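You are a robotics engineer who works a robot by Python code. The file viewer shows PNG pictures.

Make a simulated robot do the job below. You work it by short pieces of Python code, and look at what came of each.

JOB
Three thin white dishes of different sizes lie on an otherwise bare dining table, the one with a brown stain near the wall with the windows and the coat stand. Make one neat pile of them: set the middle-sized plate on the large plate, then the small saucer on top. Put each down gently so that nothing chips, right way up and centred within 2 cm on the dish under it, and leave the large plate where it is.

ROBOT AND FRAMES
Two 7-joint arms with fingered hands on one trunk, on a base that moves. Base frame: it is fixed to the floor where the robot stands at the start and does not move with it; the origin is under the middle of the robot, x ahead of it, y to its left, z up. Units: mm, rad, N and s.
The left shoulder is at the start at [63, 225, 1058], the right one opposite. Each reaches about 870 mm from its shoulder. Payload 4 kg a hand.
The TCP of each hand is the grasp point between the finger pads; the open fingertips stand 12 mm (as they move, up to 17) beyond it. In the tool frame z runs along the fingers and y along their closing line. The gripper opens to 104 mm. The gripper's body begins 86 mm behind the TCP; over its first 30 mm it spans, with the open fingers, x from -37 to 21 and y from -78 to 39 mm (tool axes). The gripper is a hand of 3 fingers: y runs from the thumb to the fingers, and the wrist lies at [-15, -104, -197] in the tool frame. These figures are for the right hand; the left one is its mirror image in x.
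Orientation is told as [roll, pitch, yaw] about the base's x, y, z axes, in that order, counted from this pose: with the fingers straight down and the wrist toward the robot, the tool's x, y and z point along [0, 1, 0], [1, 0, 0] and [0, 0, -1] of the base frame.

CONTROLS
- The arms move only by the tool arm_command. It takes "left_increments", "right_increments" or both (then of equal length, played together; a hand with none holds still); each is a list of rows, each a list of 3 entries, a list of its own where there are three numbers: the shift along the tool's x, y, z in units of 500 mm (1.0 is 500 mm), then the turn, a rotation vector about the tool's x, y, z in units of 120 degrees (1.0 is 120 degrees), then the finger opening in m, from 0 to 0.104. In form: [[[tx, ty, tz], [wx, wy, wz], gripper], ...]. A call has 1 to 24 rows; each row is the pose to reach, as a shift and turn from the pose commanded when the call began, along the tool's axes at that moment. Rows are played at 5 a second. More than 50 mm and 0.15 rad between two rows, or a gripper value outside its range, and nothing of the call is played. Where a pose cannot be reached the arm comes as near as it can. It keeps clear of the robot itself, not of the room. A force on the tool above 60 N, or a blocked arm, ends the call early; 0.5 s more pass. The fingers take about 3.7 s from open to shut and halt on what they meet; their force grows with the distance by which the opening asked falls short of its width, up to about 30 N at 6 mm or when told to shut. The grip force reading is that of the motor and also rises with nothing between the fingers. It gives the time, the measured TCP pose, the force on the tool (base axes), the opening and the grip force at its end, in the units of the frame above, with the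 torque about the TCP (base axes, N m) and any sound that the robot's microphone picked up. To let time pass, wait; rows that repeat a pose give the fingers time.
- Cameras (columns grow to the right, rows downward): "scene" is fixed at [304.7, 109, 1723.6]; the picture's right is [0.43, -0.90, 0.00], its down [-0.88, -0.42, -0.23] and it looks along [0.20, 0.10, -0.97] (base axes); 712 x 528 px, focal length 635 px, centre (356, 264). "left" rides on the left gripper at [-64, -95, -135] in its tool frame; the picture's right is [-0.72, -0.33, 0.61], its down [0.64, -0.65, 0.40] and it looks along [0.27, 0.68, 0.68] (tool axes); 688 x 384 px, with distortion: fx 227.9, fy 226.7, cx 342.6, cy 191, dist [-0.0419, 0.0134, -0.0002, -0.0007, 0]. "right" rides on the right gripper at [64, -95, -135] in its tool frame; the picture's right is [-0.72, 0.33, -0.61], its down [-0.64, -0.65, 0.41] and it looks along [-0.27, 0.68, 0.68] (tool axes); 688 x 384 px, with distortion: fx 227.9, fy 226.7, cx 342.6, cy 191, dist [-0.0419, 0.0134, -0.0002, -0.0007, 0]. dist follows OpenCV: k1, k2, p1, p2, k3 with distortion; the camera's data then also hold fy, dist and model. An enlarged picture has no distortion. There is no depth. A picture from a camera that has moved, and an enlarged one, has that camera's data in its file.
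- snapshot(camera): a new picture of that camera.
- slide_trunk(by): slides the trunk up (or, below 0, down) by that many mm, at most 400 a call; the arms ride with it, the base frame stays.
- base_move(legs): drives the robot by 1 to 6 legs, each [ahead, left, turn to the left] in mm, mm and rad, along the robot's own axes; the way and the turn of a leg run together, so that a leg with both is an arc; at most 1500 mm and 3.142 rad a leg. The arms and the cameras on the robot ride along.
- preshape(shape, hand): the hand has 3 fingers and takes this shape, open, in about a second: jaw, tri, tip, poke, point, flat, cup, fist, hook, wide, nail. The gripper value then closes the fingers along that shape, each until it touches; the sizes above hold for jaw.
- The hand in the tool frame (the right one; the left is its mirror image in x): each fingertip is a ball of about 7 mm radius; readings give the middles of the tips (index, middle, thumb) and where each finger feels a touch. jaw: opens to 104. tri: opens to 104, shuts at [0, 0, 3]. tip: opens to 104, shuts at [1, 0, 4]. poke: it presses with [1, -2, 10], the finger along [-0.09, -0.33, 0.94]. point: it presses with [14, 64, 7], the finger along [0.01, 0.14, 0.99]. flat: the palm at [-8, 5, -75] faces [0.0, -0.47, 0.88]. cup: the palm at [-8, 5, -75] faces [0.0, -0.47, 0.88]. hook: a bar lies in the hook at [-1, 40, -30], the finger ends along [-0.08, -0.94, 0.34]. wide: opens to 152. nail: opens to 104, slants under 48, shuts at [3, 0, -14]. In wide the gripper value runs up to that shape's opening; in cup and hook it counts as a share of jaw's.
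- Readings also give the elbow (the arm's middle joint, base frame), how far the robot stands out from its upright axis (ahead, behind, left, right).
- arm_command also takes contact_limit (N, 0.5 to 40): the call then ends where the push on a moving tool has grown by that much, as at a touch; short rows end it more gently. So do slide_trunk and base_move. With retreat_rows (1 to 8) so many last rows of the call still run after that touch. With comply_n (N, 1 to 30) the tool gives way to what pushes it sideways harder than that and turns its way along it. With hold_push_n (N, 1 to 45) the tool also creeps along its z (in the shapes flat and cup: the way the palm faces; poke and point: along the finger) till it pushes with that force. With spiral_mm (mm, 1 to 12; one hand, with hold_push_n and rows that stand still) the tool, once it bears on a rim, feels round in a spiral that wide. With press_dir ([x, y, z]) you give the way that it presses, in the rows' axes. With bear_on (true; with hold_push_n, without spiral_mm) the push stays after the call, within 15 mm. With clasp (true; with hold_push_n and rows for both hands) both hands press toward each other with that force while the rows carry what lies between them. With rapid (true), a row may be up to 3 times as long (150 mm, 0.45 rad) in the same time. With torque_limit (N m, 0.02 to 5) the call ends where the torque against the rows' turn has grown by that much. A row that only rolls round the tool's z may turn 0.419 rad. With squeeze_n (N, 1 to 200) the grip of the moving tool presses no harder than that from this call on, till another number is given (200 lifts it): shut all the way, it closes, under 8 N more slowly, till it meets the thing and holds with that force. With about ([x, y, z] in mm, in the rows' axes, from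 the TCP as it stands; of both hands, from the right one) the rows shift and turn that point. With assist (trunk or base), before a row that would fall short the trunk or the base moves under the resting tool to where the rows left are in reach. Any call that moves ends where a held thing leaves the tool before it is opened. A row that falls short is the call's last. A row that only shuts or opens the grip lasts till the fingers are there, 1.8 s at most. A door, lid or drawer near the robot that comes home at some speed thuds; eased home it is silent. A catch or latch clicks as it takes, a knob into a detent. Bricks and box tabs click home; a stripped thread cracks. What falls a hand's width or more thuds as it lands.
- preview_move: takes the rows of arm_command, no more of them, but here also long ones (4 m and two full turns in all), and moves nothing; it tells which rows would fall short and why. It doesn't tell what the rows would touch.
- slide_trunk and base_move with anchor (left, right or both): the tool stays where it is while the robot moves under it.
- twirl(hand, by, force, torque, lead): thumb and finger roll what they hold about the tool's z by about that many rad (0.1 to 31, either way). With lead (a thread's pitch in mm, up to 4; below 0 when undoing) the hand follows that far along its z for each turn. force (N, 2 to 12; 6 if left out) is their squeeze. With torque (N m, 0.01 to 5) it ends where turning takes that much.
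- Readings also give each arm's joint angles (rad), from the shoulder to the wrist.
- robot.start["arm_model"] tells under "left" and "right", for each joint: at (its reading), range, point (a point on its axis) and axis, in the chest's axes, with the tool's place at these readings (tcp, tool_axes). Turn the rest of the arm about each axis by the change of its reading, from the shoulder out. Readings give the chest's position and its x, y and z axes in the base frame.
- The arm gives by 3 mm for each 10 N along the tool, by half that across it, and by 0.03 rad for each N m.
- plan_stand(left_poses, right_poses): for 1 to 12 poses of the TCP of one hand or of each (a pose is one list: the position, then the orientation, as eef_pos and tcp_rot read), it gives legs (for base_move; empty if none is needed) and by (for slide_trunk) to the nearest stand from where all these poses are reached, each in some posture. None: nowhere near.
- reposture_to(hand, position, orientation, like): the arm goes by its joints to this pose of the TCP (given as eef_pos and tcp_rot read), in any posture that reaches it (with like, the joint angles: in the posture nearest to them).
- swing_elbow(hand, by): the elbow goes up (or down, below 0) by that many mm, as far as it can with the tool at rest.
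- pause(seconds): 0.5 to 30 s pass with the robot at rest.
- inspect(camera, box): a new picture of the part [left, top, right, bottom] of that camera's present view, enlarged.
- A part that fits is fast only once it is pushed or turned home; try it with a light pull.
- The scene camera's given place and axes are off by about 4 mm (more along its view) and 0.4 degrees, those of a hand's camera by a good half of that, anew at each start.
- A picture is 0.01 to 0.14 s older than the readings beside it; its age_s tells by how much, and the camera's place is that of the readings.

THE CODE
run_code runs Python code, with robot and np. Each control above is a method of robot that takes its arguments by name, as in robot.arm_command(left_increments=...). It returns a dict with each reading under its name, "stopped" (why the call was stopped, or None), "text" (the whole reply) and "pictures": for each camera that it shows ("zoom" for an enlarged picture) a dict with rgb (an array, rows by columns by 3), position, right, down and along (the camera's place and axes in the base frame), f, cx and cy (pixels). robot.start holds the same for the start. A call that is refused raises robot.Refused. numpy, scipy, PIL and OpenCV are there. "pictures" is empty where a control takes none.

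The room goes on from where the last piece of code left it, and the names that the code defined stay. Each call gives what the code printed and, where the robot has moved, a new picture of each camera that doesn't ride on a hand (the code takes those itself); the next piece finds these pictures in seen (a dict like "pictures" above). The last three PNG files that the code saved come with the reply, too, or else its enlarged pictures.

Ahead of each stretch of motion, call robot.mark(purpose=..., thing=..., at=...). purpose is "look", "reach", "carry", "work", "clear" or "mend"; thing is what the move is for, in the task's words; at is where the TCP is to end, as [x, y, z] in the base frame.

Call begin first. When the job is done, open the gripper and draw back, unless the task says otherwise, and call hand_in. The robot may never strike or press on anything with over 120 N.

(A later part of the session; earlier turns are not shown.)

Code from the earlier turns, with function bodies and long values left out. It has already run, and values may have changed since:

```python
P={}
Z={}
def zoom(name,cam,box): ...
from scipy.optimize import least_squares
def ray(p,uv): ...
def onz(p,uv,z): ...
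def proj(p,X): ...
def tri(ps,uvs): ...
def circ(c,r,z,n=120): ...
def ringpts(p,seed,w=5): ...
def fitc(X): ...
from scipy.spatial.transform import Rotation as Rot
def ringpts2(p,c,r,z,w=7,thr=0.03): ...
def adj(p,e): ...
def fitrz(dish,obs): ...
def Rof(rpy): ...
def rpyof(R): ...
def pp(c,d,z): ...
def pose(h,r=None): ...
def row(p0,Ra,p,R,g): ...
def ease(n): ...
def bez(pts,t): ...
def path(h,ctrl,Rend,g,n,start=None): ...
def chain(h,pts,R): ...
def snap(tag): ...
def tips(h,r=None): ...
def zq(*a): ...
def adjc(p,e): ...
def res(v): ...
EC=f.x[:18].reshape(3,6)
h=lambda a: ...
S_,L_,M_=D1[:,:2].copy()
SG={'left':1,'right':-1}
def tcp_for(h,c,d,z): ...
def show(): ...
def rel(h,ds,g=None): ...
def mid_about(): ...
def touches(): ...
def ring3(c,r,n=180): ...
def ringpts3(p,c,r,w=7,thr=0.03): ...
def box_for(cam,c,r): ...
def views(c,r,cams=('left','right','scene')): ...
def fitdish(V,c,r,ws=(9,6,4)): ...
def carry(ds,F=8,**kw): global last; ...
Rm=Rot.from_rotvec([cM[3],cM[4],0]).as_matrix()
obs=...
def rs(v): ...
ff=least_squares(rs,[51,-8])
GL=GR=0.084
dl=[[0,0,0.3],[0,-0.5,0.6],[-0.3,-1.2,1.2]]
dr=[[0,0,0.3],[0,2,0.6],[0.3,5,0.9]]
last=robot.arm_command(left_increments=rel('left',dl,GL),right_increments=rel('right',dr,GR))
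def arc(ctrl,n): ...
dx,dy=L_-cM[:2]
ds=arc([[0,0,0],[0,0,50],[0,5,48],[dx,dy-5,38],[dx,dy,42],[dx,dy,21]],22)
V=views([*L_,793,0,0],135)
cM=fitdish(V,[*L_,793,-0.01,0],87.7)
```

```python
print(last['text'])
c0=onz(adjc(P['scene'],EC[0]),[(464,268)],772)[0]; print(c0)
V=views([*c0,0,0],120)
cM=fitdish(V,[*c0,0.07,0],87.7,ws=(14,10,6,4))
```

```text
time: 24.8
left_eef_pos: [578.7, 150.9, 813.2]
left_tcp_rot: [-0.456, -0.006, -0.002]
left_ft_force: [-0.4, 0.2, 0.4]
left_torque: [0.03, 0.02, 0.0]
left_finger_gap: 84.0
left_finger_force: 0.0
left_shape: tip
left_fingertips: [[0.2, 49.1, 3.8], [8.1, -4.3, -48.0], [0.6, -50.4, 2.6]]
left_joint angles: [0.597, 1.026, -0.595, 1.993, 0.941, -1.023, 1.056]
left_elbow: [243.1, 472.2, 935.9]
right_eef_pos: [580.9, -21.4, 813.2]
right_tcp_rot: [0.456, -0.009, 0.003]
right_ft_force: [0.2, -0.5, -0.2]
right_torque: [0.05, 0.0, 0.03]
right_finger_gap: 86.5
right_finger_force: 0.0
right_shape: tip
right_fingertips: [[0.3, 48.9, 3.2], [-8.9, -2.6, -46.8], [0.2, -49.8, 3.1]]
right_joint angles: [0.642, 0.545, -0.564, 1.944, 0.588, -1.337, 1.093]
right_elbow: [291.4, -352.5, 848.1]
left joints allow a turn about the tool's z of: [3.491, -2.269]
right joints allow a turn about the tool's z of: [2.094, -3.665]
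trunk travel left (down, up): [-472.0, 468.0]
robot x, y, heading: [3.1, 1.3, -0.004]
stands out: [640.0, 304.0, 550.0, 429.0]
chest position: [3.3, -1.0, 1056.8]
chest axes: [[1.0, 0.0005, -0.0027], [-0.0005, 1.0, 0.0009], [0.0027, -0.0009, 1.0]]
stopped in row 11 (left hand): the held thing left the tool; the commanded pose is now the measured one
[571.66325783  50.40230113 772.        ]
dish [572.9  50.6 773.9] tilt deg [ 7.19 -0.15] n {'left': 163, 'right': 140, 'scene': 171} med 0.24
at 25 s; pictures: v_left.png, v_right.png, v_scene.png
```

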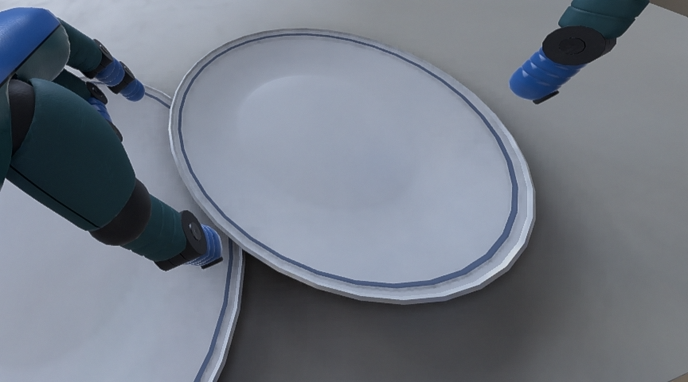

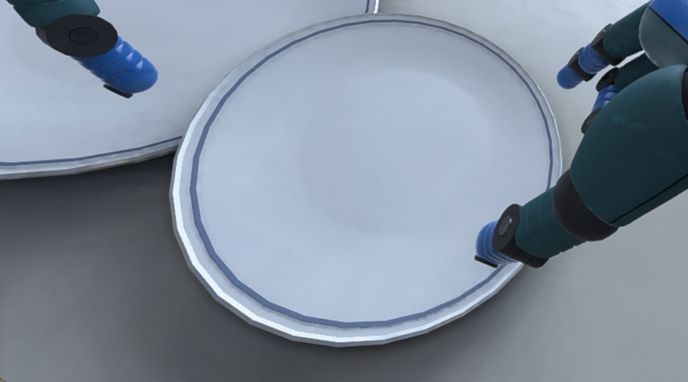

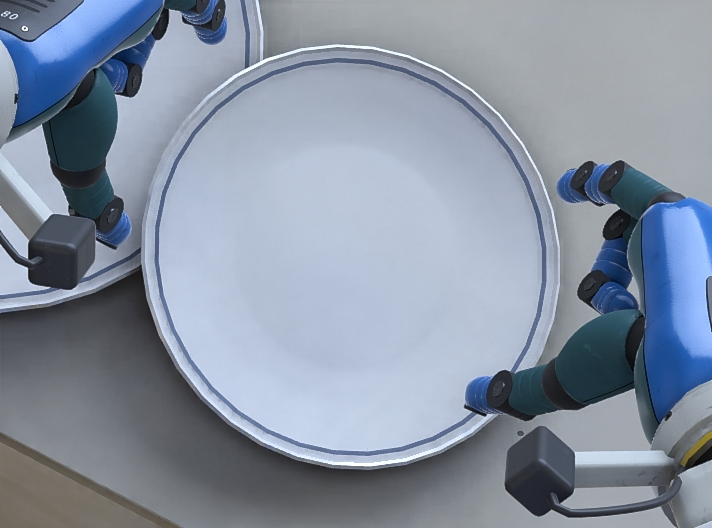

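```python
ro=0.6
RL=Rof([-ro,-0.006,0]); RR=Rof([ro,-0.006,0]); RH={'left':RL,'right':RR}
MT=np.array([0,-0.6,3.1])
def tcp_for(h,c,d,z): return np.array([c[0],c[1]+SG[h]*d,z])-RH[h]@MT
rows={'left':path('left',[tcp_for('left',cM,90,795),tcp_for('left',cM,87,781),tcp_for('left',cM,83.5,777)],RL,GL,8),
      'right':path('right',[tcp_for('right',cM,95,795),tcp_for('right',cM,90,765),tcp_for('right',cM,84,758.8)],RR,GR,8)}
print(robot.preview_move(left_increments=rows['left'],right_increments=rows['right'])['text'])
robot.mark(purpose='mend',thing='middle-sized plate',at=tcp_for('right',cM,80,759).tolist())
last=robot.arm_command(left_increments=rows['left'],right_increments=rows['right'],contact_limit=4,squeeze_n=3.5); show(); touches()
V=views(cM,120); cM=fitdish(V,cM,87.7)
```

```text
every row is in reach
left fingertips at the last pose, as now bent (base frame): [[623.0, 133.0, 776.0], [570.0, 170.0, 814.0], [524.0, 134.0, 776.0]]
right fingertips at the last pose, as now bent (base frame): [[623.0, -34.0, 758.0], [570.0, -70.0, 794.0], [524.0, -34.0, 758.0]]
t 28.4 stopped stopped in row 8 (left hand): the force on the tool changed by as much as was asked; the commanded pose now lies on the row's line, as far along as the tool got
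left [573.5, 137.7, 779.0] [-0.597, -0.004, -0.009] F [-0.4, 1.0, 1.4] T [-0.02, 0.01, -0.05] gap 81.1
   tips [[622.6, 135.3, 775.9], [523.1, 136.8, 777.7]] [0.2, 49.1, 3.8] [-0.5, -50.4, 1.7]
right [574.3, -37.3, 761.9] [0.596, -0.003, -0.002] F [0.4, -0.9, 1.0] T [-0.03, 0.07, -0.03] gap 86.1
   tips [[618.8, -34.6, 757.8], [525.8, -35.4, 758.2]] [-0.1, 44.5, 5.1] [-0.5, -48.5, 3.9]
{'left_touch': [[5.5, 54.3, 9.7], None, [-1.5, -48.6, 6.3]], 'right_touch': [[6.0, 44.3, 0.9], None, [-1.0, -50.8, 8.9]], 'stopped in row 8 (left hand)': "the force on the tool changed by as much as was asked; the commanded pose now lies on the row's line, as far along as the tool got"}
left touch [[627.8, 136.3, 768.1], None, [524.9, 133.4, 774.4]]
right touch [[618.6, -31.9, 764.7], None, [523.5, -33.0, 753.8]]
dish [571.8  48.9 773.6] tilt deg [ 5.62 -3.58] n {'left': 133, 'right': 177, 'scene': 178} med 0.26
at 28 s; pictures: scene, v_left.png, v_right.png, v_scene.png
```

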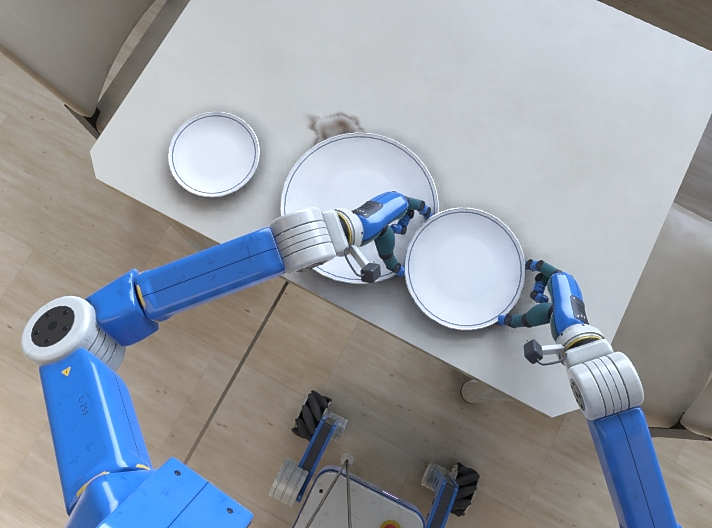

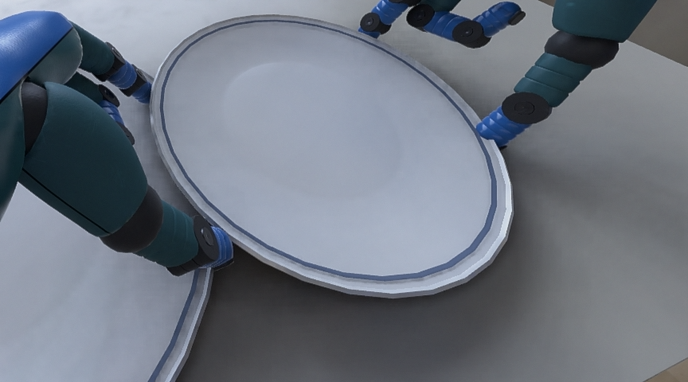

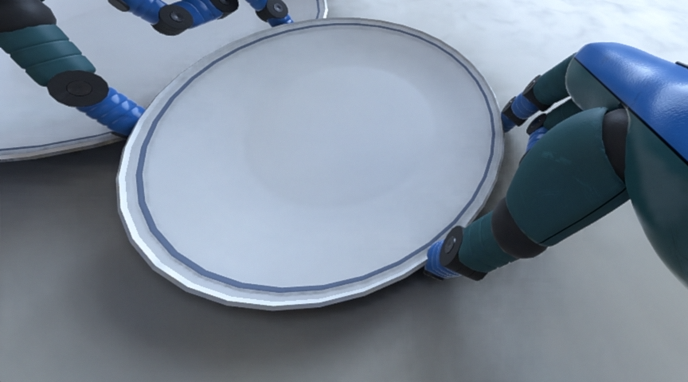

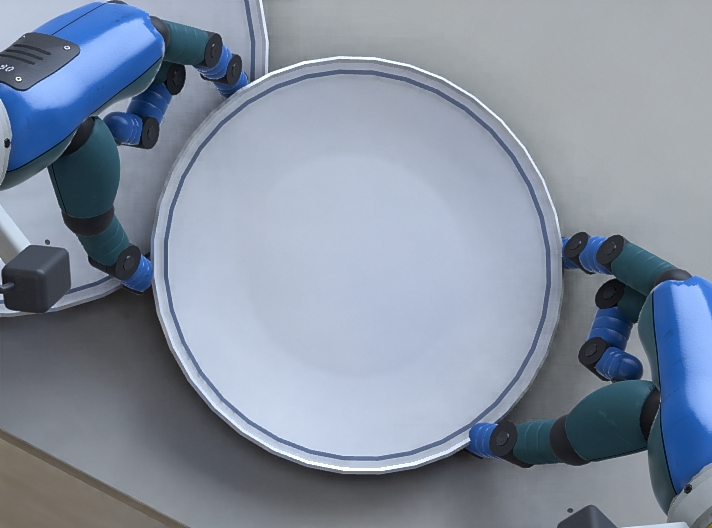

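```python
r=robot.snapshot(camera='scene'); print([k for k in r.keys()])
def depths(c,edge=-1.2):
    Rm=Rot.from_rotvec([c[3],c[4],0]).as_matrix()
    for h in SG:
        q=(tips(h)[[0,2]]-c[:3])@Rm
        print(h,'r',np.linalg.norm(q[:,:2],axis=1).round(1),'depth',(edge-q[:,2]).round(1),'rL',np.linalg.norm(tips(h)[[0,2],:2]-L_,axis=1).round(1))
V=views(cM,120); cM=fitdish(V,cM,87.7); depths(cM)
zq('a','right',[40,90,200,200]); zq('b','left',[480,100,640,210])
```

```text
['stopped', 'text', 'taken', 'pictures']
dish [571.8  48.9 773.6] tilt deg [ 5.56 -3.61] n {'left': 132, 'right': 178, 'scene': 178} med 0.27
left r [ 99.8 100.5] depth [8.  0.2] rL [107.7 122.9]
right r [96.6 97.2] depth [9.4 3. ] rL [274.5 281.9]
at 28 s; pictures: v_scene.png, a.png, b.png
```

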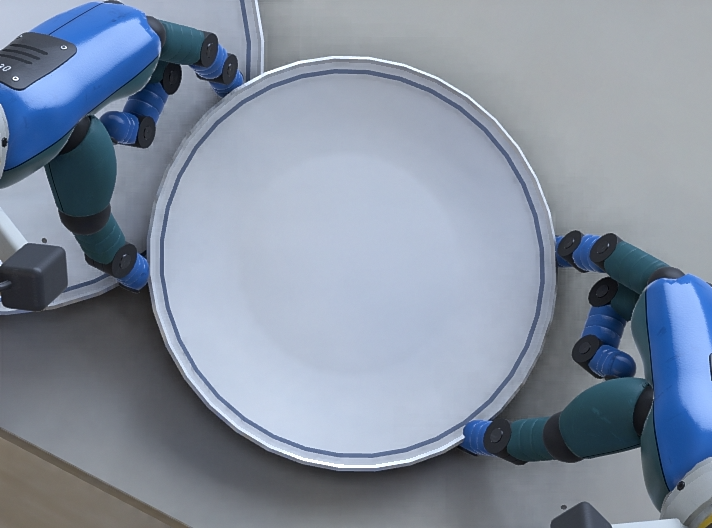

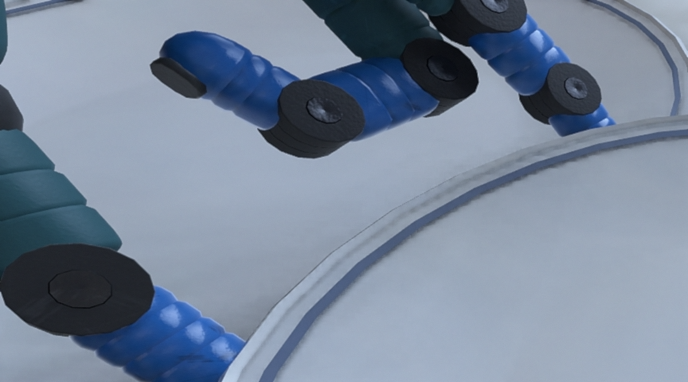

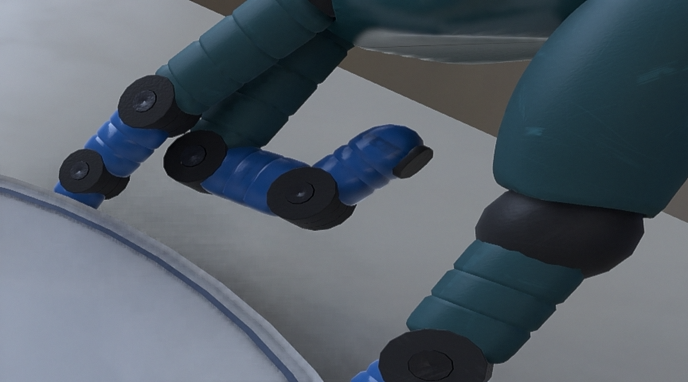

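```python
def pose_from_tips(h,pi,pt,roll):
    y=np.array(pi,float)-pt; y/=np.linalg.norm(y)
    yaw=np.arctan2(y[1],y[0]); pitch=-np.arcsin(y[2])-0.006
    R=Rof([-SG[h]*roll,pitch,yaw]); return (np.array(pi)+pt)/2-R@MT,R
def around(c,ang,d,zi,zt,h):
    u=np.array([np.cos(ang),np.sin(ang)]); t=np.array([u[1],-u[0]])*SG[h]; m=c[:2]+d*u
    return pose_from_tips(h,np.r_[m+49.7*t,zi],np.r_[m-49.7*t,zt],ro)
p0,Ra=pose('left'); H=np.pi/2
wp=[(H+0.02,87,777,777.5),(H+0.06,86,776.5,777),(H+0.1,85.5,776,774),(H+0.1,84.5,775.8,770.5),(H+0.1,82,776,770)]
rl=[row(p0,Ra,*around(cM,*w,'left'),GL) for w in wp]
last=robot.arm_command(left_increments=rl,right_increments=rel('right',[[0,0,0]]*5,GR),squeeze_n=1); show(); touches()
V=views(cM,120); cM=fitdish(V,cM,87.7,ws=(12,9,6,4)); depths(cM)
```

```text
t 29.9 stopped None
left [564.1, 131.6, 776.0] [-0.594, -0.07, 0.098] F [-1.2, 5.1, -0.9] T [-0.04, -0.02, -0.21] gap 83.9
   tips [[613.3, 134.5, 776.2], [513.8, 126.8, 768.9]] [0.2, 49.1, 3.8] [2.1, -50.9, 2.9]
right [574.5, -36.8, 761.9] [0.596, -0.005, 0.002] F [0.4, -4.4, 1.2] T [-0.02, 0.17, 0.12] gap 84.2
   tips [[622.5, -34.3, 758.7], [524.8, -35.2, 758.4]] [0.0, 48.0, 4.2] [-0.4, -49.7, 3.7]
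{'left_touch': [None, None, [-5.3, -50.2, -1.0]], 'right_touch': [[6.6, 47.9, 1.1], None, [-1.0, -50.9, 6.7]]}
left touch [None, None, [514.4, 122.9, 776.3]]
right touch [[622.4, -30.6, 764.9], None, [523.6, -34.0, 755.5]]
dish [570.9  46.8 772.8] tilt deg [ 5.84 -2.69] n {'left': 168, 'right': 166, 'scene': 177} med 0.26
left r [97.1 97.9] depth [6.3 8.1] rL [106.2 136.4]
right r [96.9 95. ] depth [7.  2.6] rL [274.6 281.8]
at 30 s; pictures: scene, v_left.png, v_right.png, v_scene.png
```

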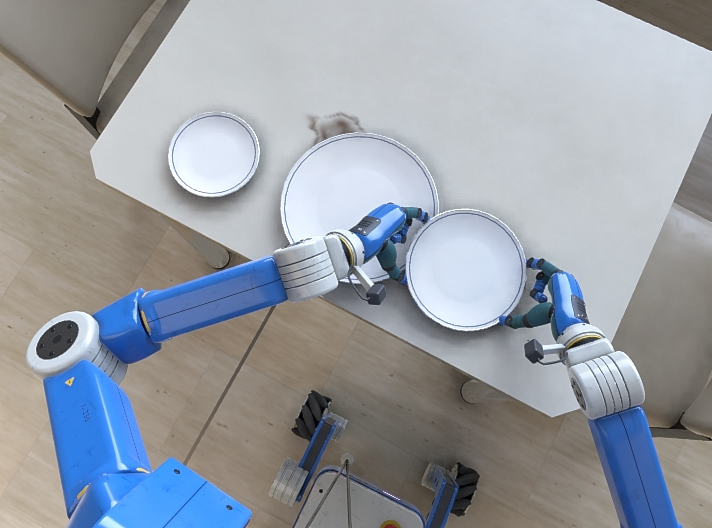

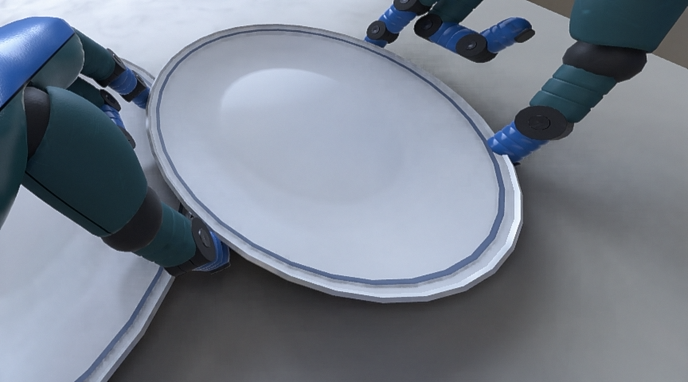

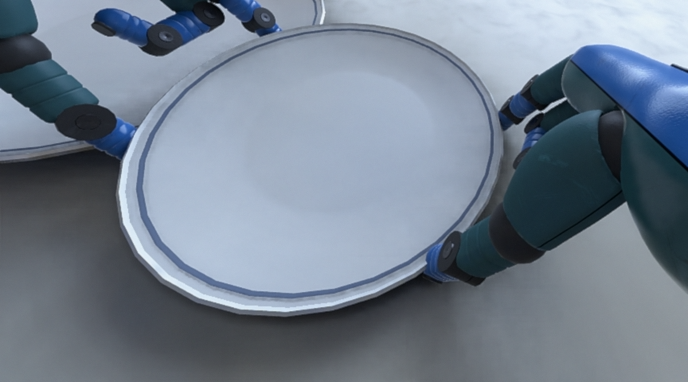

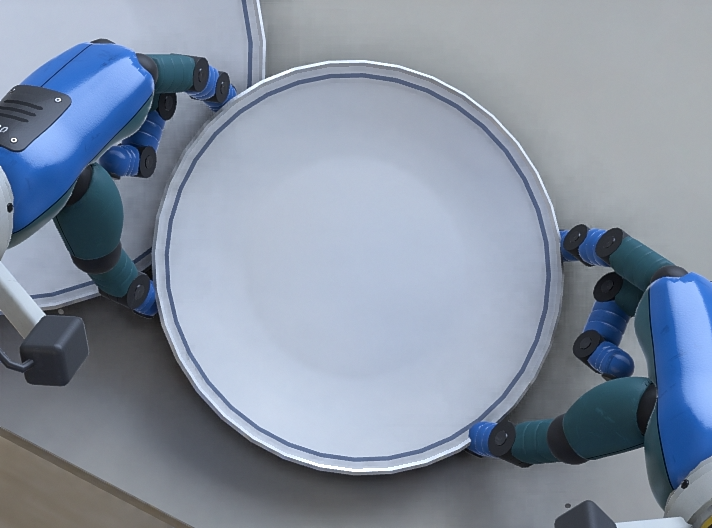

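```python
def relrot(h,steps,g):
    # steps: (shift in base, rotvec in base)
    p,R=pose(h); return [[(R.T@np.array(d,float)/500).tolist(),(R.T@np.array(w,float)/np.radians(120)).tolist(),g] for d,w in steps]
t=[.3,.65,1]
last=robot.arm_command(left_increments=relrot('left',[([0,0,2.5*a],[0,0.055*a,0]) for a in t],GL),right_increments=relrot('right',[([0,0,0.8*a],[0,-0.012*a,0]) for a in t],GR)); show(); touches()
V=views(cM,120); cM=fitdish(V,cM+[0,0,2,0,0.04],87.7,ws=(14,9,6,4)); depths(cM)
```

```text
t 31.6 stopped stopped in row 3 (right hand): the held thing left the tool; the commanded pose is now the measured one
left [564.5, 131.4, 778.2] [-0.593, -0.025, 0.101] F [0.3, 1.8, -0.7] T [-0.01, -0.07, -0.12] gap 81.3
   tips [[613.6, 134.4, 776.2], [516.5, 123.8, 774.8]] [0.2, 49.1, 3.8] [-1.0, -48.6, 3.3]
right [574.0, -38.4, 761.4] [0.589, -0.006, -0.002] F [0.2, -1.3, -0.9] T [0.0, 0.11, -0.09] gap 83.0
   tips [[623.9, -35.8, 758.4], [523.4, -35.9, 759.1]] [0.4, 49.9, 4.2] [0.9, -50.6, 3.0]
{'left_touch': [None, None, [-7.3, -48.3, -0.7]], 'right_touch': [[4.7, 47.2, 0.7], None, [-3.0, -53.9, 9.0]], 'stopped in row 3 (right hand)': 'the held thing left the tool; the commanded pose is now the measured one'}
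left touch [None, None, [516.9, 120.9, 781.7]]
right touch [[621.2, -34.2, 763.7], None, [520.2, -35.8, 751.9]]
dish [573.3  43.2 773.8] tilt deg [4.37 2.58] n {'left': 166, 'right': 158, 'scene': 180} med 0.33
left r [99.7 98.3] depth [1.6 6.5] rL [106.4 137.4]
right r [94.9 94. ] depth [5.8 9.7] rL [276.2 282.9]
at 32 s; pictures: scene, v_left.png, v_right.png, v_scene.png
```

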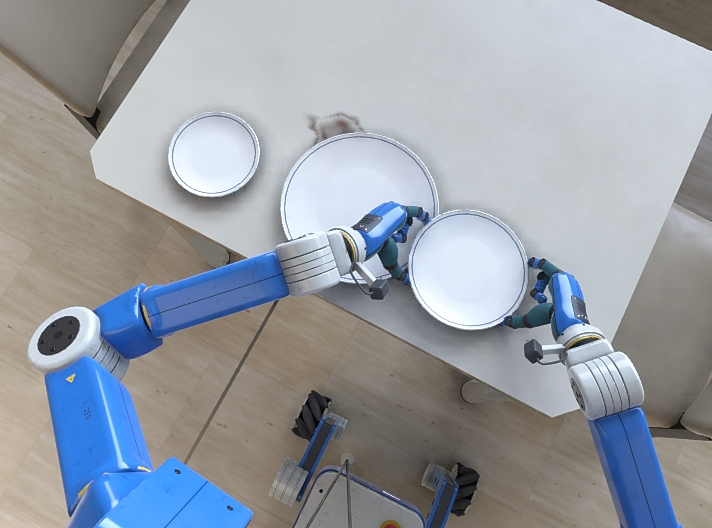

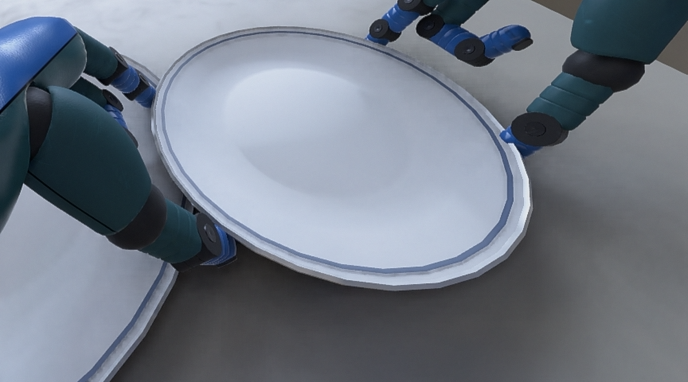

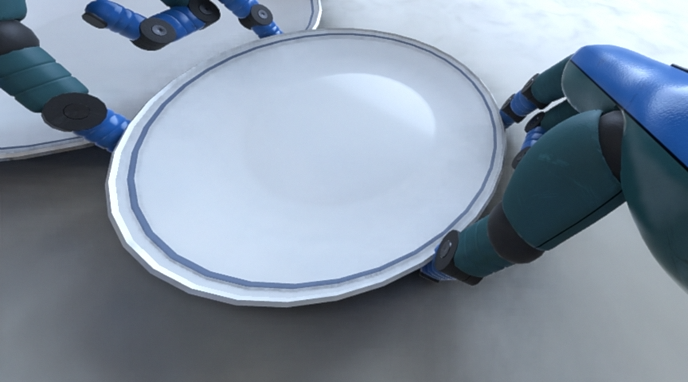

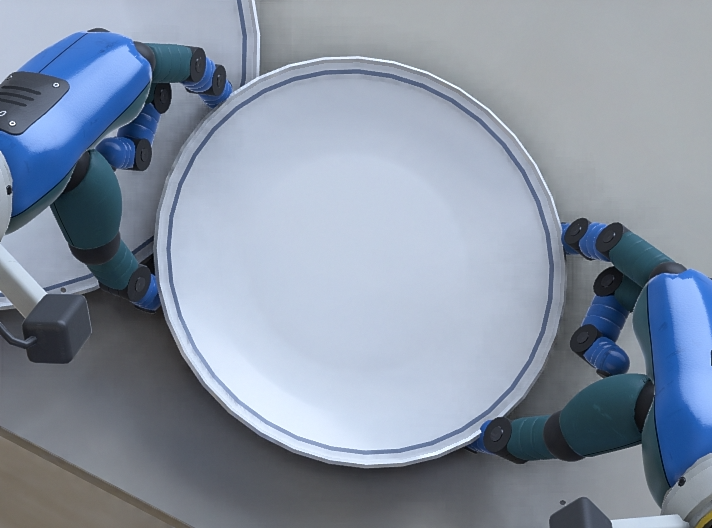

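```python
pS=adjc(Z['s_tr1'],EC[0]); pL=adjc(P['left1'],EC[1])
p1=np.array([572.9,-132.0,800.5]); R1=Rof([0.452,-0.002,0.002])
J={}
for n,a,b in [('midDIP',(412,264),(616.5,92)),('midPIP',(451,162),(578.5,82.5)),('ixDIP',(377,97),(541.5,99.5)),('ixPIP',(444,87),(560,68.5)),('thIP',(267,418),(676.5,138.5))]:
    X,e=tri([pS,pL],[np.array(a),np.array(b)]); J[n]=R1.T@(X-p1); print(n,J[n].round(1),e)
for ro_ in (0.45,0.6,0.7,0.8):
    R=Rof([ro_,0,0]); o={}
    for n,q in J.items():
        c=q+[-15,0,8]   # outer, lower edge of the knuckle
        o[n]=(R@(c-MT)).round(0).tolist()
    print(ro_,o)
```

```text
midDIP [ -1.7   3.9 -31.7] [array([-0.1, -0.4]), array([0.2, 0.1])]
midPIP [ -2.2  31.8 -30.7] [array([-0.1,  0.3]), array([-0., -0.])]
ixDIP [  8.7  43.8 -10.5] [array([-0.2, -0.3]), array([0.1, 0. ])]
ixPIP [ 13.7  44.2 -37. ] [array([-0.1,  0.4]), array([-0.1, -0. ])]
thIP [  8.9 -44.4 -17. ] [array([-0.4,  0.8]), array([-0.4, -0.2])]
0.45 {'midDIP': [5.0, -27.0, 17.0], 'midPIP': [32.0, -27.0, 16.0], 'ixDIP': [44.0, -8.0, 2.0], 'ixPIP': [45.0, -15.0, 28.0], 'thIP': [-44.0, -11.0, 8.0]}
0.6 {'midDIP': [5.0, -29.0, 13.0], 'midPIP': [32.0, -29.0, 12.0], 'ixDIP': [44.0, -8.0, 1.0], 'ixPIP': [45.0, -19.0, 26.0], 'thIP': [-44.0, -12.0, 7.0]}
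0.7 {'midDIP': [5.0, -30.0, 10.0], 'midPIP': [32.0, -30.0, 9.0], 'ixDIP': [44.0, -8.0, 0.0], 'ixPIP': [45.0, -22.0, 24.0], 'thIP': [-44.0, -13.0, 5.0]}
0.8 {'midDIP': [5.0, -31.0, 7.0], 'midPIP': [32.0, -31.0, 6.0], 'ixDIP': [44.0, -8.0, -1.0], 'ixPIP': [45.0, -24.0, 21.0], 'thIP': [-44.0, -13.0, 4.0]}
at 32 s; pictures: none, as the robot has not moved
```

```python
p0,Ra=pose('left'); ti=p0+Ra@(MT+[0,49.7,0]); tt=p0+Ra@(MT-[0,49.7,0])
wp=[(-2,777.5,774.5),(-5,778.3,773),(-9,779,771.5),(-14,779.5,769.7),(-20,779.5,768),(-26,779,767.3),(-32,777,767),(-38,774,766.5),(-44,771,766),(-49,768,765),(-53,766,764),(-55,765,763.5)]
rl=[row(p0,Ra,*pose_from_tips('left',[ti[0],ti[1]+d+min(3,-d*0.2),zi],[tt[0],tt[1]+d,zt],ro),GL) for d,zi,zt in wp]
rr=rel('right',[[0,d+min(1.5,-d*0.5),1.3] for d,_,_ in wp],GR)
robot.mark(purpose='mend',thing='middle-sized plate',at=[574,-92,762])
last=robot.arm_command(left_increments=rl,right_increments=rr); show(); touches()
c0=cM.copy(); c0[1]+=last['right_eef_pos'][1]+38.4; c0[2]=770; c0[3:]=[0.03,0.02]
V=views(c0,125); cM=fitdish(V,c0,87.7,ws=(18,14,9,6,4)); depths(cM)
```

```text
t 34.5 stopped None
left [564.5, 78.2, 766.4] [-0.598, -0.024, 0.13] F [-1.6, 2.7, -1.5] T [0.05, -0.05, -0.14] gap 82.9
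   tips [[613.5, 82.6, 764.3], [514.6, 69.4, 762.5]] [0.2, 49.1, 3.8] [-0.4, -50.7, 3.5]
right [575.8, -91.2, 763.3] [0.59, -0.007, -0.008] F [1.5, -2.8, -2.2] T [0.02, 0.09, -0.16] gap 83.9
   tips [[625.1, -90.3, 759.9], [526.1, -89.4, 760.2]] [-1.0, 49.3, 3.8] [-0.4, -49.7, 3.1]
{'left_touch': [None, None, [-6.5, -49.2, -0.9]], 'right_touch': [[4.7, 47.9, 0.2], None, None]}
left touch [None, None, [516.3, 67.0, 769.6]]
right touch [[623.7, -87.6, 766.1], None, None]
dish [573.3 -10.  770.7] tilt deg [-1.69  3.6 ] n {'left': 163, 'right': 163, 'scene': 180} med 0.26
left r [101.2  98.6] depth [-0.1  8.3] rL [157.4 186.1]
right r [95.7 91.6] depth [ 8.6 14.6] rL [330.5 334.5]
at 34 s; pictures: scene, v_left.png, v_right.png, v_scene.png
```

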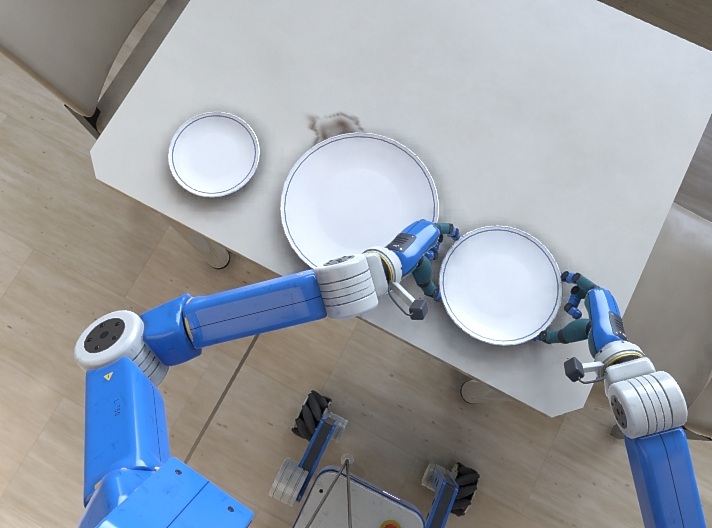

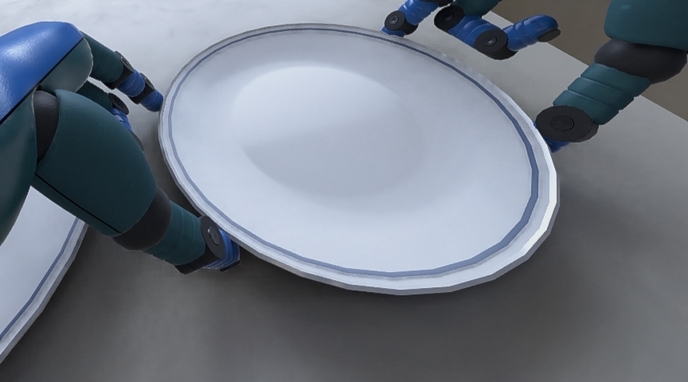

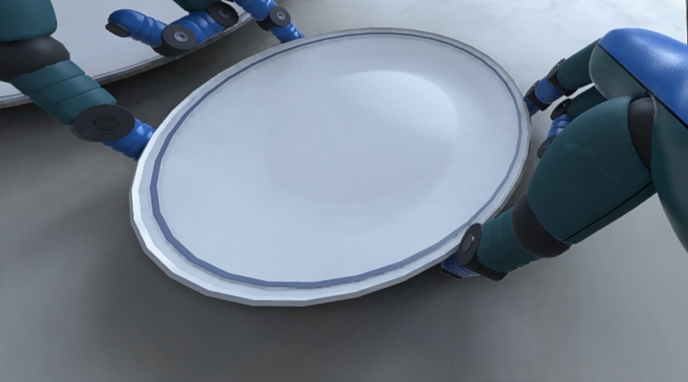

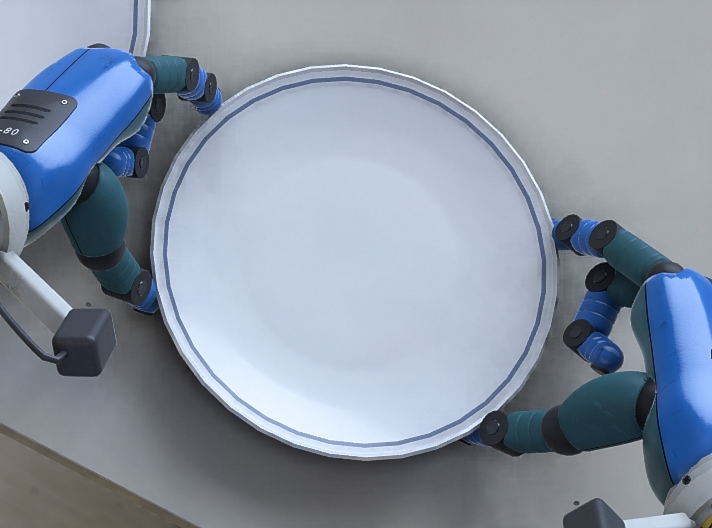

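```python
p0,Ra=pose('left'); ti=p0+Ra@(MT+[0,49.7,0]); tt=p0+Ra@(MT-[0,49.7,0])
rl=[row(p0,Ra,*pose_from_tips('left',[ti[0],ti[1]+d*0.3,zi],[tt[0],tt[1]+d,zt],ro),GL) for d,zi,zt in [(0,763.5,762),(0.3,762,760.8),(1,760.5,759.8),(2,759.6,759.4),(3,759.4,759.4)]]
rl+=[row(p0,Ra,*around(cM,H+a,d,759.4,759.4,'left'),GL) for a,d in [(0.08,88),(0.03,87.5),(0,85.5)]]
rr=rel('right',[[0,-0.3,-0.3],[0,-0.8,-0.6],[0,-1.5,-0.8],[0,-2.5,-0.8],[-0.5,-3.5,-0.8],[-1,-4,-0.8],[-1.5,-4,-0.8],[-1.5,-4,-0.8]],GR)
last=robot.arm_command(left_increments=rl,right_increments=rr); show(); touches()
c0=cM.copy(); c0[2]=767.5; c0[3:]=0
V=views(c0,120); cM=fitdish(V,c0,87.7,ws=(14,9,6,4)); depths(cM)
```

```text
t 36.6 stopped None
left [574.5, 76.2, 762.0] [-0.603, -0.007, -0.001] F [-0.9, 1.4, -1.0] T [0.0, -0.11, -0.07] gap 81.3
   tips [[623.6, 74.2, 759.1], [524.6, 73.1, 760.1]] [0.2, 49.1, 3.8] [-1.7, -49.9, 3.1]
right [572.2, -97.1, 761.5] [0.587, -0.005, -0.004] F [0.4, -0.7, -1.3] T [0.02, 0.03, -0.06] gap 84.4
   tips [[619.7, -95.4, 758.3], [522.5, -95.5, 758.4]] [-0.3, 47.5, 3.9] [-0.4, -49.7, 3.1]
{'left_touch': [None, None, [-7.9, -49.1, -1.2]], 'right_touch': [[6.2, 47.0, 0.4], None, None]}
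left touch [None, None, [525.4, 70.4, 767.1]]
right touch [[619.2, -91.9, 764.8], None, None]
dish [575.2  -9.5 768.2] tilt deg [-0.43  0.54] n {'left': 180, 'right': 148, 'scene': 180} med 0.27
left r [96.8 96.9] depth [6.8 6.8] rL [167.4 178.7]
right r [ 96.7 100.7] depth [8.9 9.7] rL [335.1 341.2]
at 37 s; pictures: scene, v_left.png, v_right.png, v_scene.png
```

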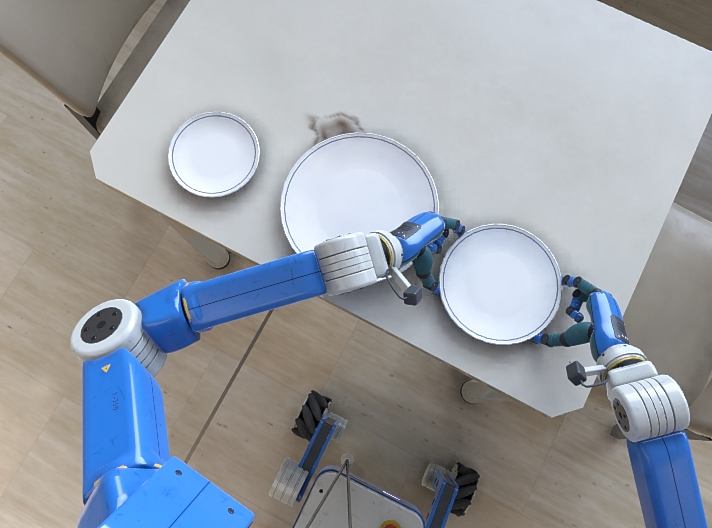

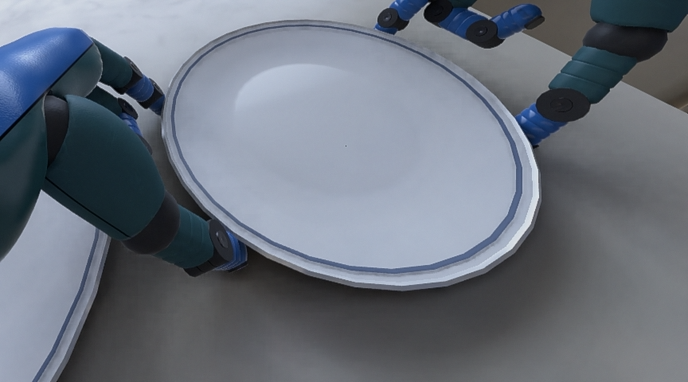

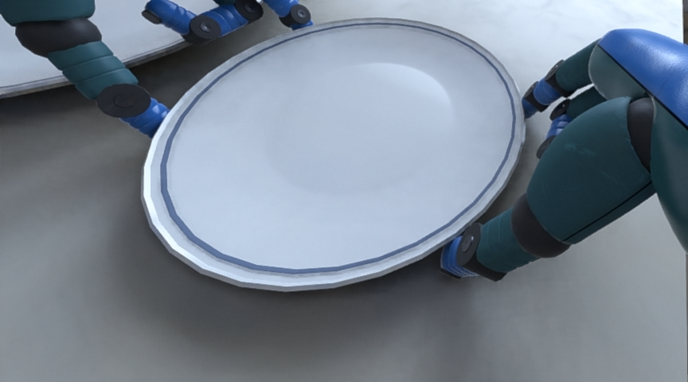

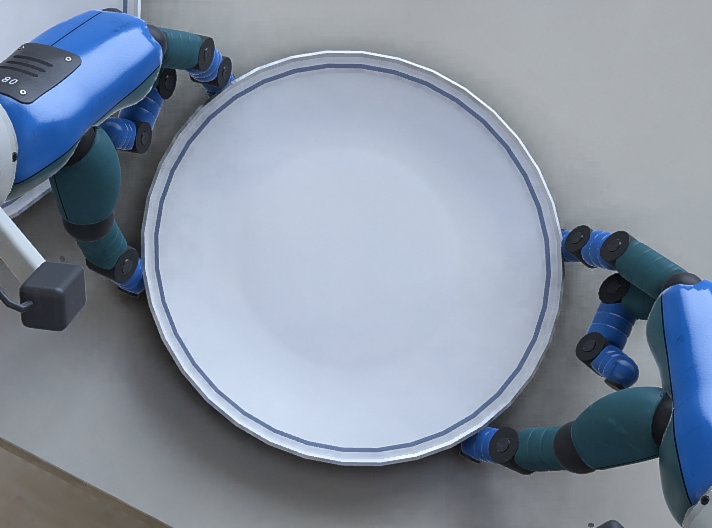

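```python
dl=[[-1,-1,-0.3],[-2,-2.3,-0.3],[-2,-3.6,0.2],[-2,-4.8,0.8],[-2,-6,1.5]]
dr=[[2.5,1,0.4],[5,2.3,0.6],[5,3.6,1],[5,4.8,1.5],[5,6,2]]
last=robot.arm_command(left_increments=rel('left',dl,GL),right_increments=rel('right',dr,GR)); show(); touches()
V=views(cM,120); cM=fitdish(V,cM+[0,0,1.5,0,0],87.7,ws=(14,9,6,4)); depths(cM)
```

```text
t 38.1 stopped None
left [571.8, 71.9, 763.0] [-0.598, -0.005, 0.007] F [-1.7, 4.4, -1.5] T [0.0, -0.06, 0.05] gap 85.8
   tips [[622.4, 70.8, 758.9], [522.4, 70.9, 759.6]] [1.2, 50.6, 4.4] [1.2, -49.4, 3.0]
right [578.5, -90.6, 763.8] [0.587, -0.004, -0.008] F [1.3, -5.0, -1.7] T [-0.01, 0.09, -0.12] gap 81.8
   tips [[627.1, -89.6, 761.1], [528.8, -88.9, 760.6]] [-0.5, 48.6, 3.2] [-0.6, -49.7, 3.2]
{'left_touch': [[-3.8, 47.2, -0.4], None, [-4.6, -49.0, -1.3]], 'right_touch': [[3.7, 48.3, 0.1], None, [5.0, -47.6, 0.1]]}
left touch [[619.0, 69.3, 765.7], None, [522.8, 68.5, 766.4]]
right touch [[626.8, -87.9, 766.0], None, [530.9, -86.0, 766.3]]
dish [578.   -9.2 767.5] tilt deg [-0.32  0.46] n {'left': 147, 'right': 140, 'scene': 178} med 0.38
left r [91.6 97.5] depth [6.6 6.7] rL [170.5 181.6]
right r [94.2 93.6] depth [5.3 6.6] rL [330.1 333.5]
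at 38 s; pictures: scene, v_left.png, v_right.png, v_scene.png
```

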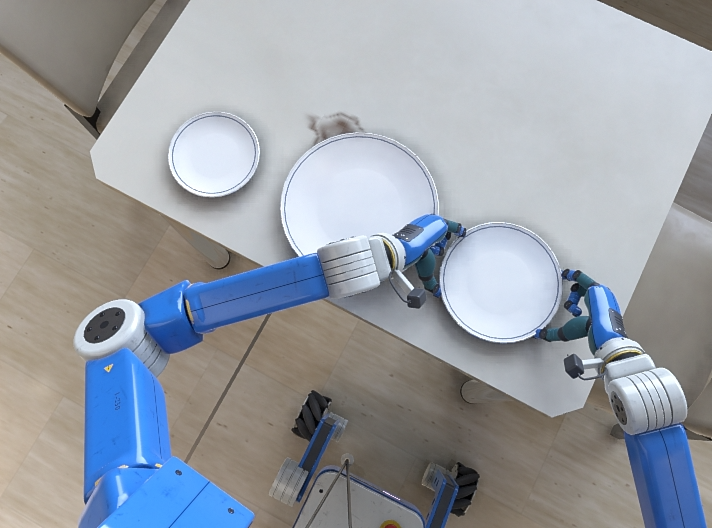

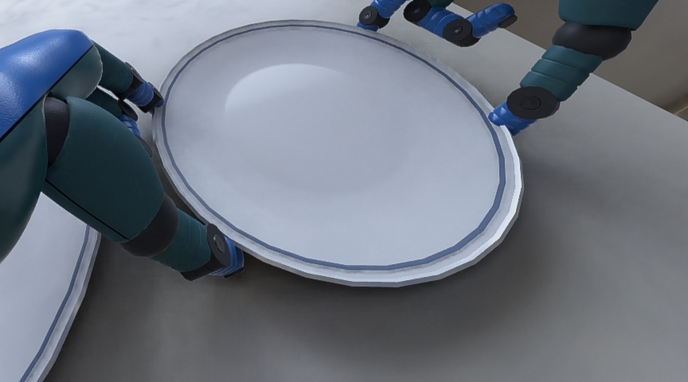

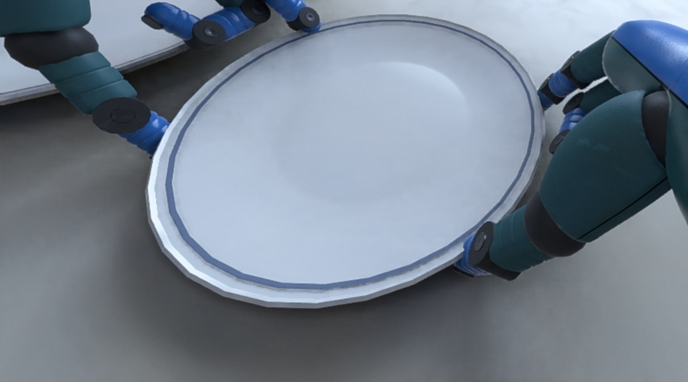

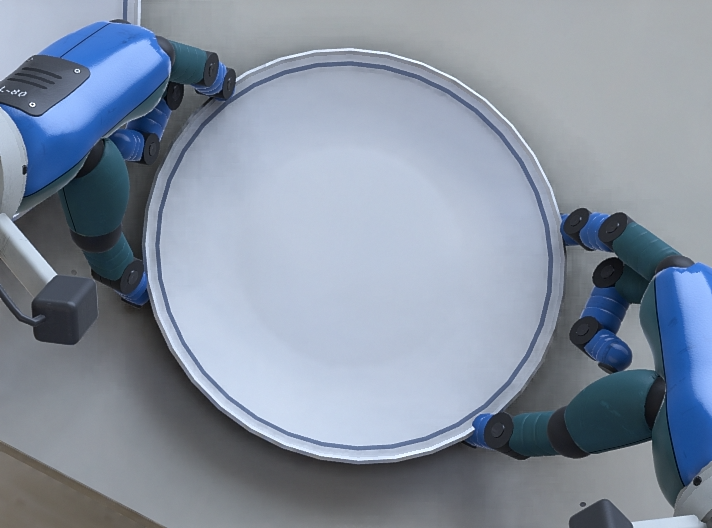

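```python
dl=[[0,-1.3,0.3],[0,-2.7,0.7],[0,-4,1.2]]
dr=[[0,1.3,0],[0,2.7,0.2],[0,4,0.5]]
last=robot.arm_command(left_increments=rel('left',dl,GL),right_increments=rel('right',dr,GR)); show(); touches()
V=views(cM,120); cM=fitdish(V,cM+[0,0,2,0,0],87.7,ws=(14,9,6,4)); depths(cM)
```

```text
t 39.2 stopped None
left [573.5, 71.3, 765.4] [-0.596, -0.005, 0.009] F [-0.5, 10.7, -1.7] T [-0.04, -0.03, 0.04] gap 83.0
   tips [[624.1, 70.3, 761.3], [521.6, 70.4, 762.9]] [1.2, 50.6, 4.4] [0.9, -51.9, 2.1]
right [579.5, -90.1, 764.4] [0.584, -0.006, -0.01] F [1.3, -11.2, -1.3] T [0.02, 0.03, -0.11] gap 81.8
   tips [[628.6, -89.3, 760.8], [529.2, -89.6, 760.1]] [-1.1, 49.1, 4.0] [-2.2, -50.3, 3.3]
{'left_touch': [[-3.6, 48.0, -2.8], None, [-4.7, -49.8, -1.9]], 'right_touch': [[3.6, 46.8, -0.9], None, [3.5, -48.2, -1.2]]}
left touch [[621.5, 70.3, 770.0], None, [523.7, 68.0, 769.4]]
right touch [[626.3, -88.1, 767.4], None, [531.3, -87.4, 767.0]]
dish [578.   -9.7 769.5] tilt deg [-0.18 -0.72] n {'left': 174, 'right': 166, 'scene': 175} med 0.17
left r [92.3 98. ] depth [7.3 4.5] rL [171.3 182.3]
right r [94.3 93.7] depth [8.5 7.8] rL [329.9 334.1]
at 39 s; pictures: scene, v_left.png, v_right.png, v_scene.png
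```

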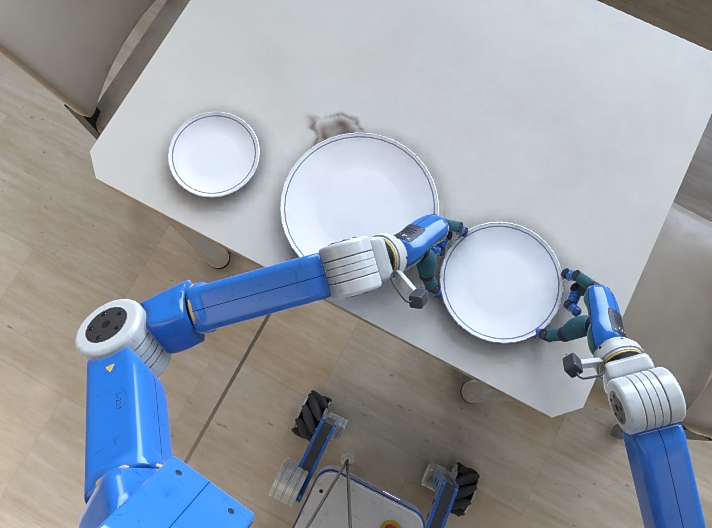

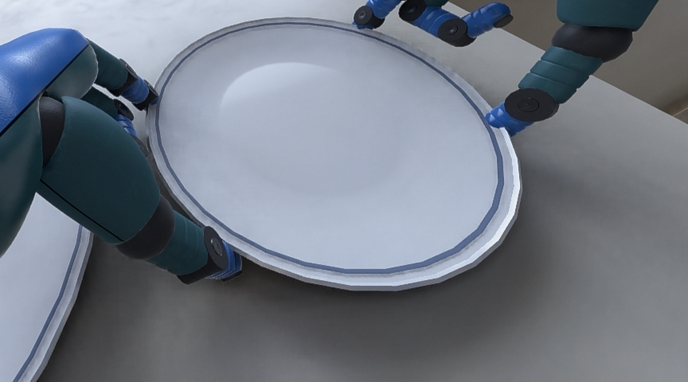

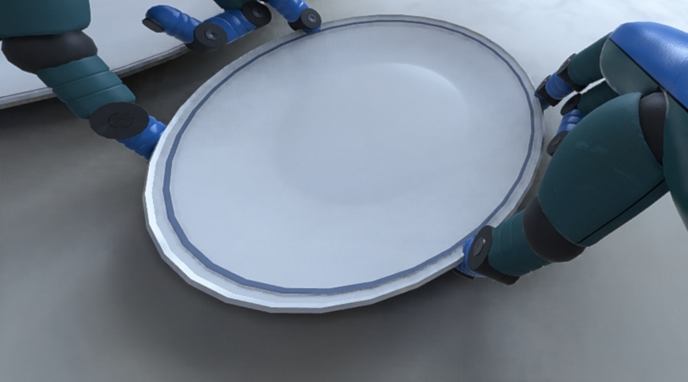

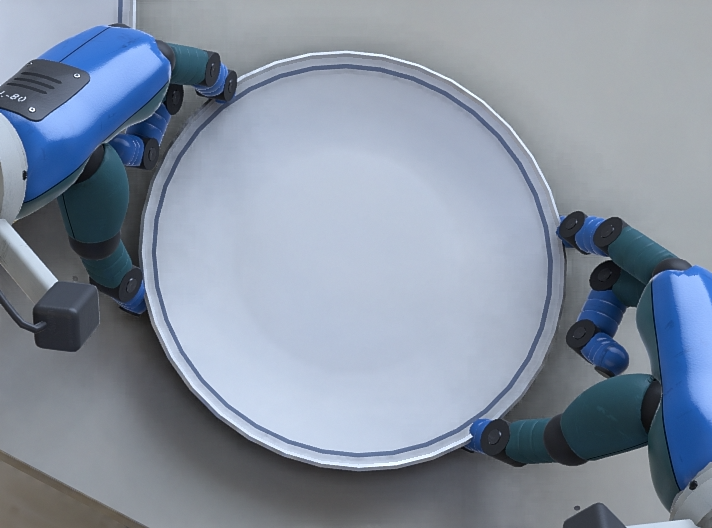

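```python
robot.mark(purpose='carry',thing='middle-sized plate',at=[float(L_[0]),float(L_[1]-81),778])
last=robot.slide_trunk(by=32); show(); touches()
V=views(cM+[0,0,32,0,0],120); print(V['scene']['position']); cM=fitdish(V,cM+[0,0,32,0,0],87.7,ws=(14,9,6,4)); depths(cM)
```

```text
t 40.3 stopped None
left [573.6, 71.1, 795.4] [-0.596, -0.003, 0.007] F [-1.4, 12.5, -1.1] T [-0.09, -0.03, -0.05] gap 86.2
   tips [[623.9, 69.1, 792.4], [522.7, 70.2, 792.2]] [-0.2, 50.3, 3.9] [1.3, -50.9, 2.8]
right [578.9, -89.6, 794.3] [0.583, -0.007, -0.01] F [1.8, -12.9, -1.1] T [0.06, 0.04, -0.06] gap 87.4
   tips [[628.4, -87.9, 791.2], [528.1, -88.2, 791.9]] [-0.1, 49.5, 4.1] [-0.4, -50.8, 2.2]
{'left_touch': [[-4.6, 47.7, -4.4], None, [-4.8, -50.1, -2.5]], 'right_touch': [[4.9, 48.3, -1.0], None, [5.7, -47.7, -0.6]]}
left touch [[621.3, 70.1, 801.8], None, [523.5, 68.2, 800.0]]
right touch [[627.2, -86.5, 798.2], None, [531.2, -84.7, 797.6]]
[ 304.16181852  106.56437196 1724.67588496]
dish [577.7  -9.2 801.3] tilt deg [ 0.49 -0.69] n {'left': 169, 'right': 175, 'scene': 177} med 0.22
left r [90.8 96.6] depth [8.9 7.9] rL [172.4 182. ]
right r [93.6 93.4] depth [8.8 6.9] rL [328.5 333. ]
at 40 s; pictures: scene, v_left.png, v_right.png, v_scene.png
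```

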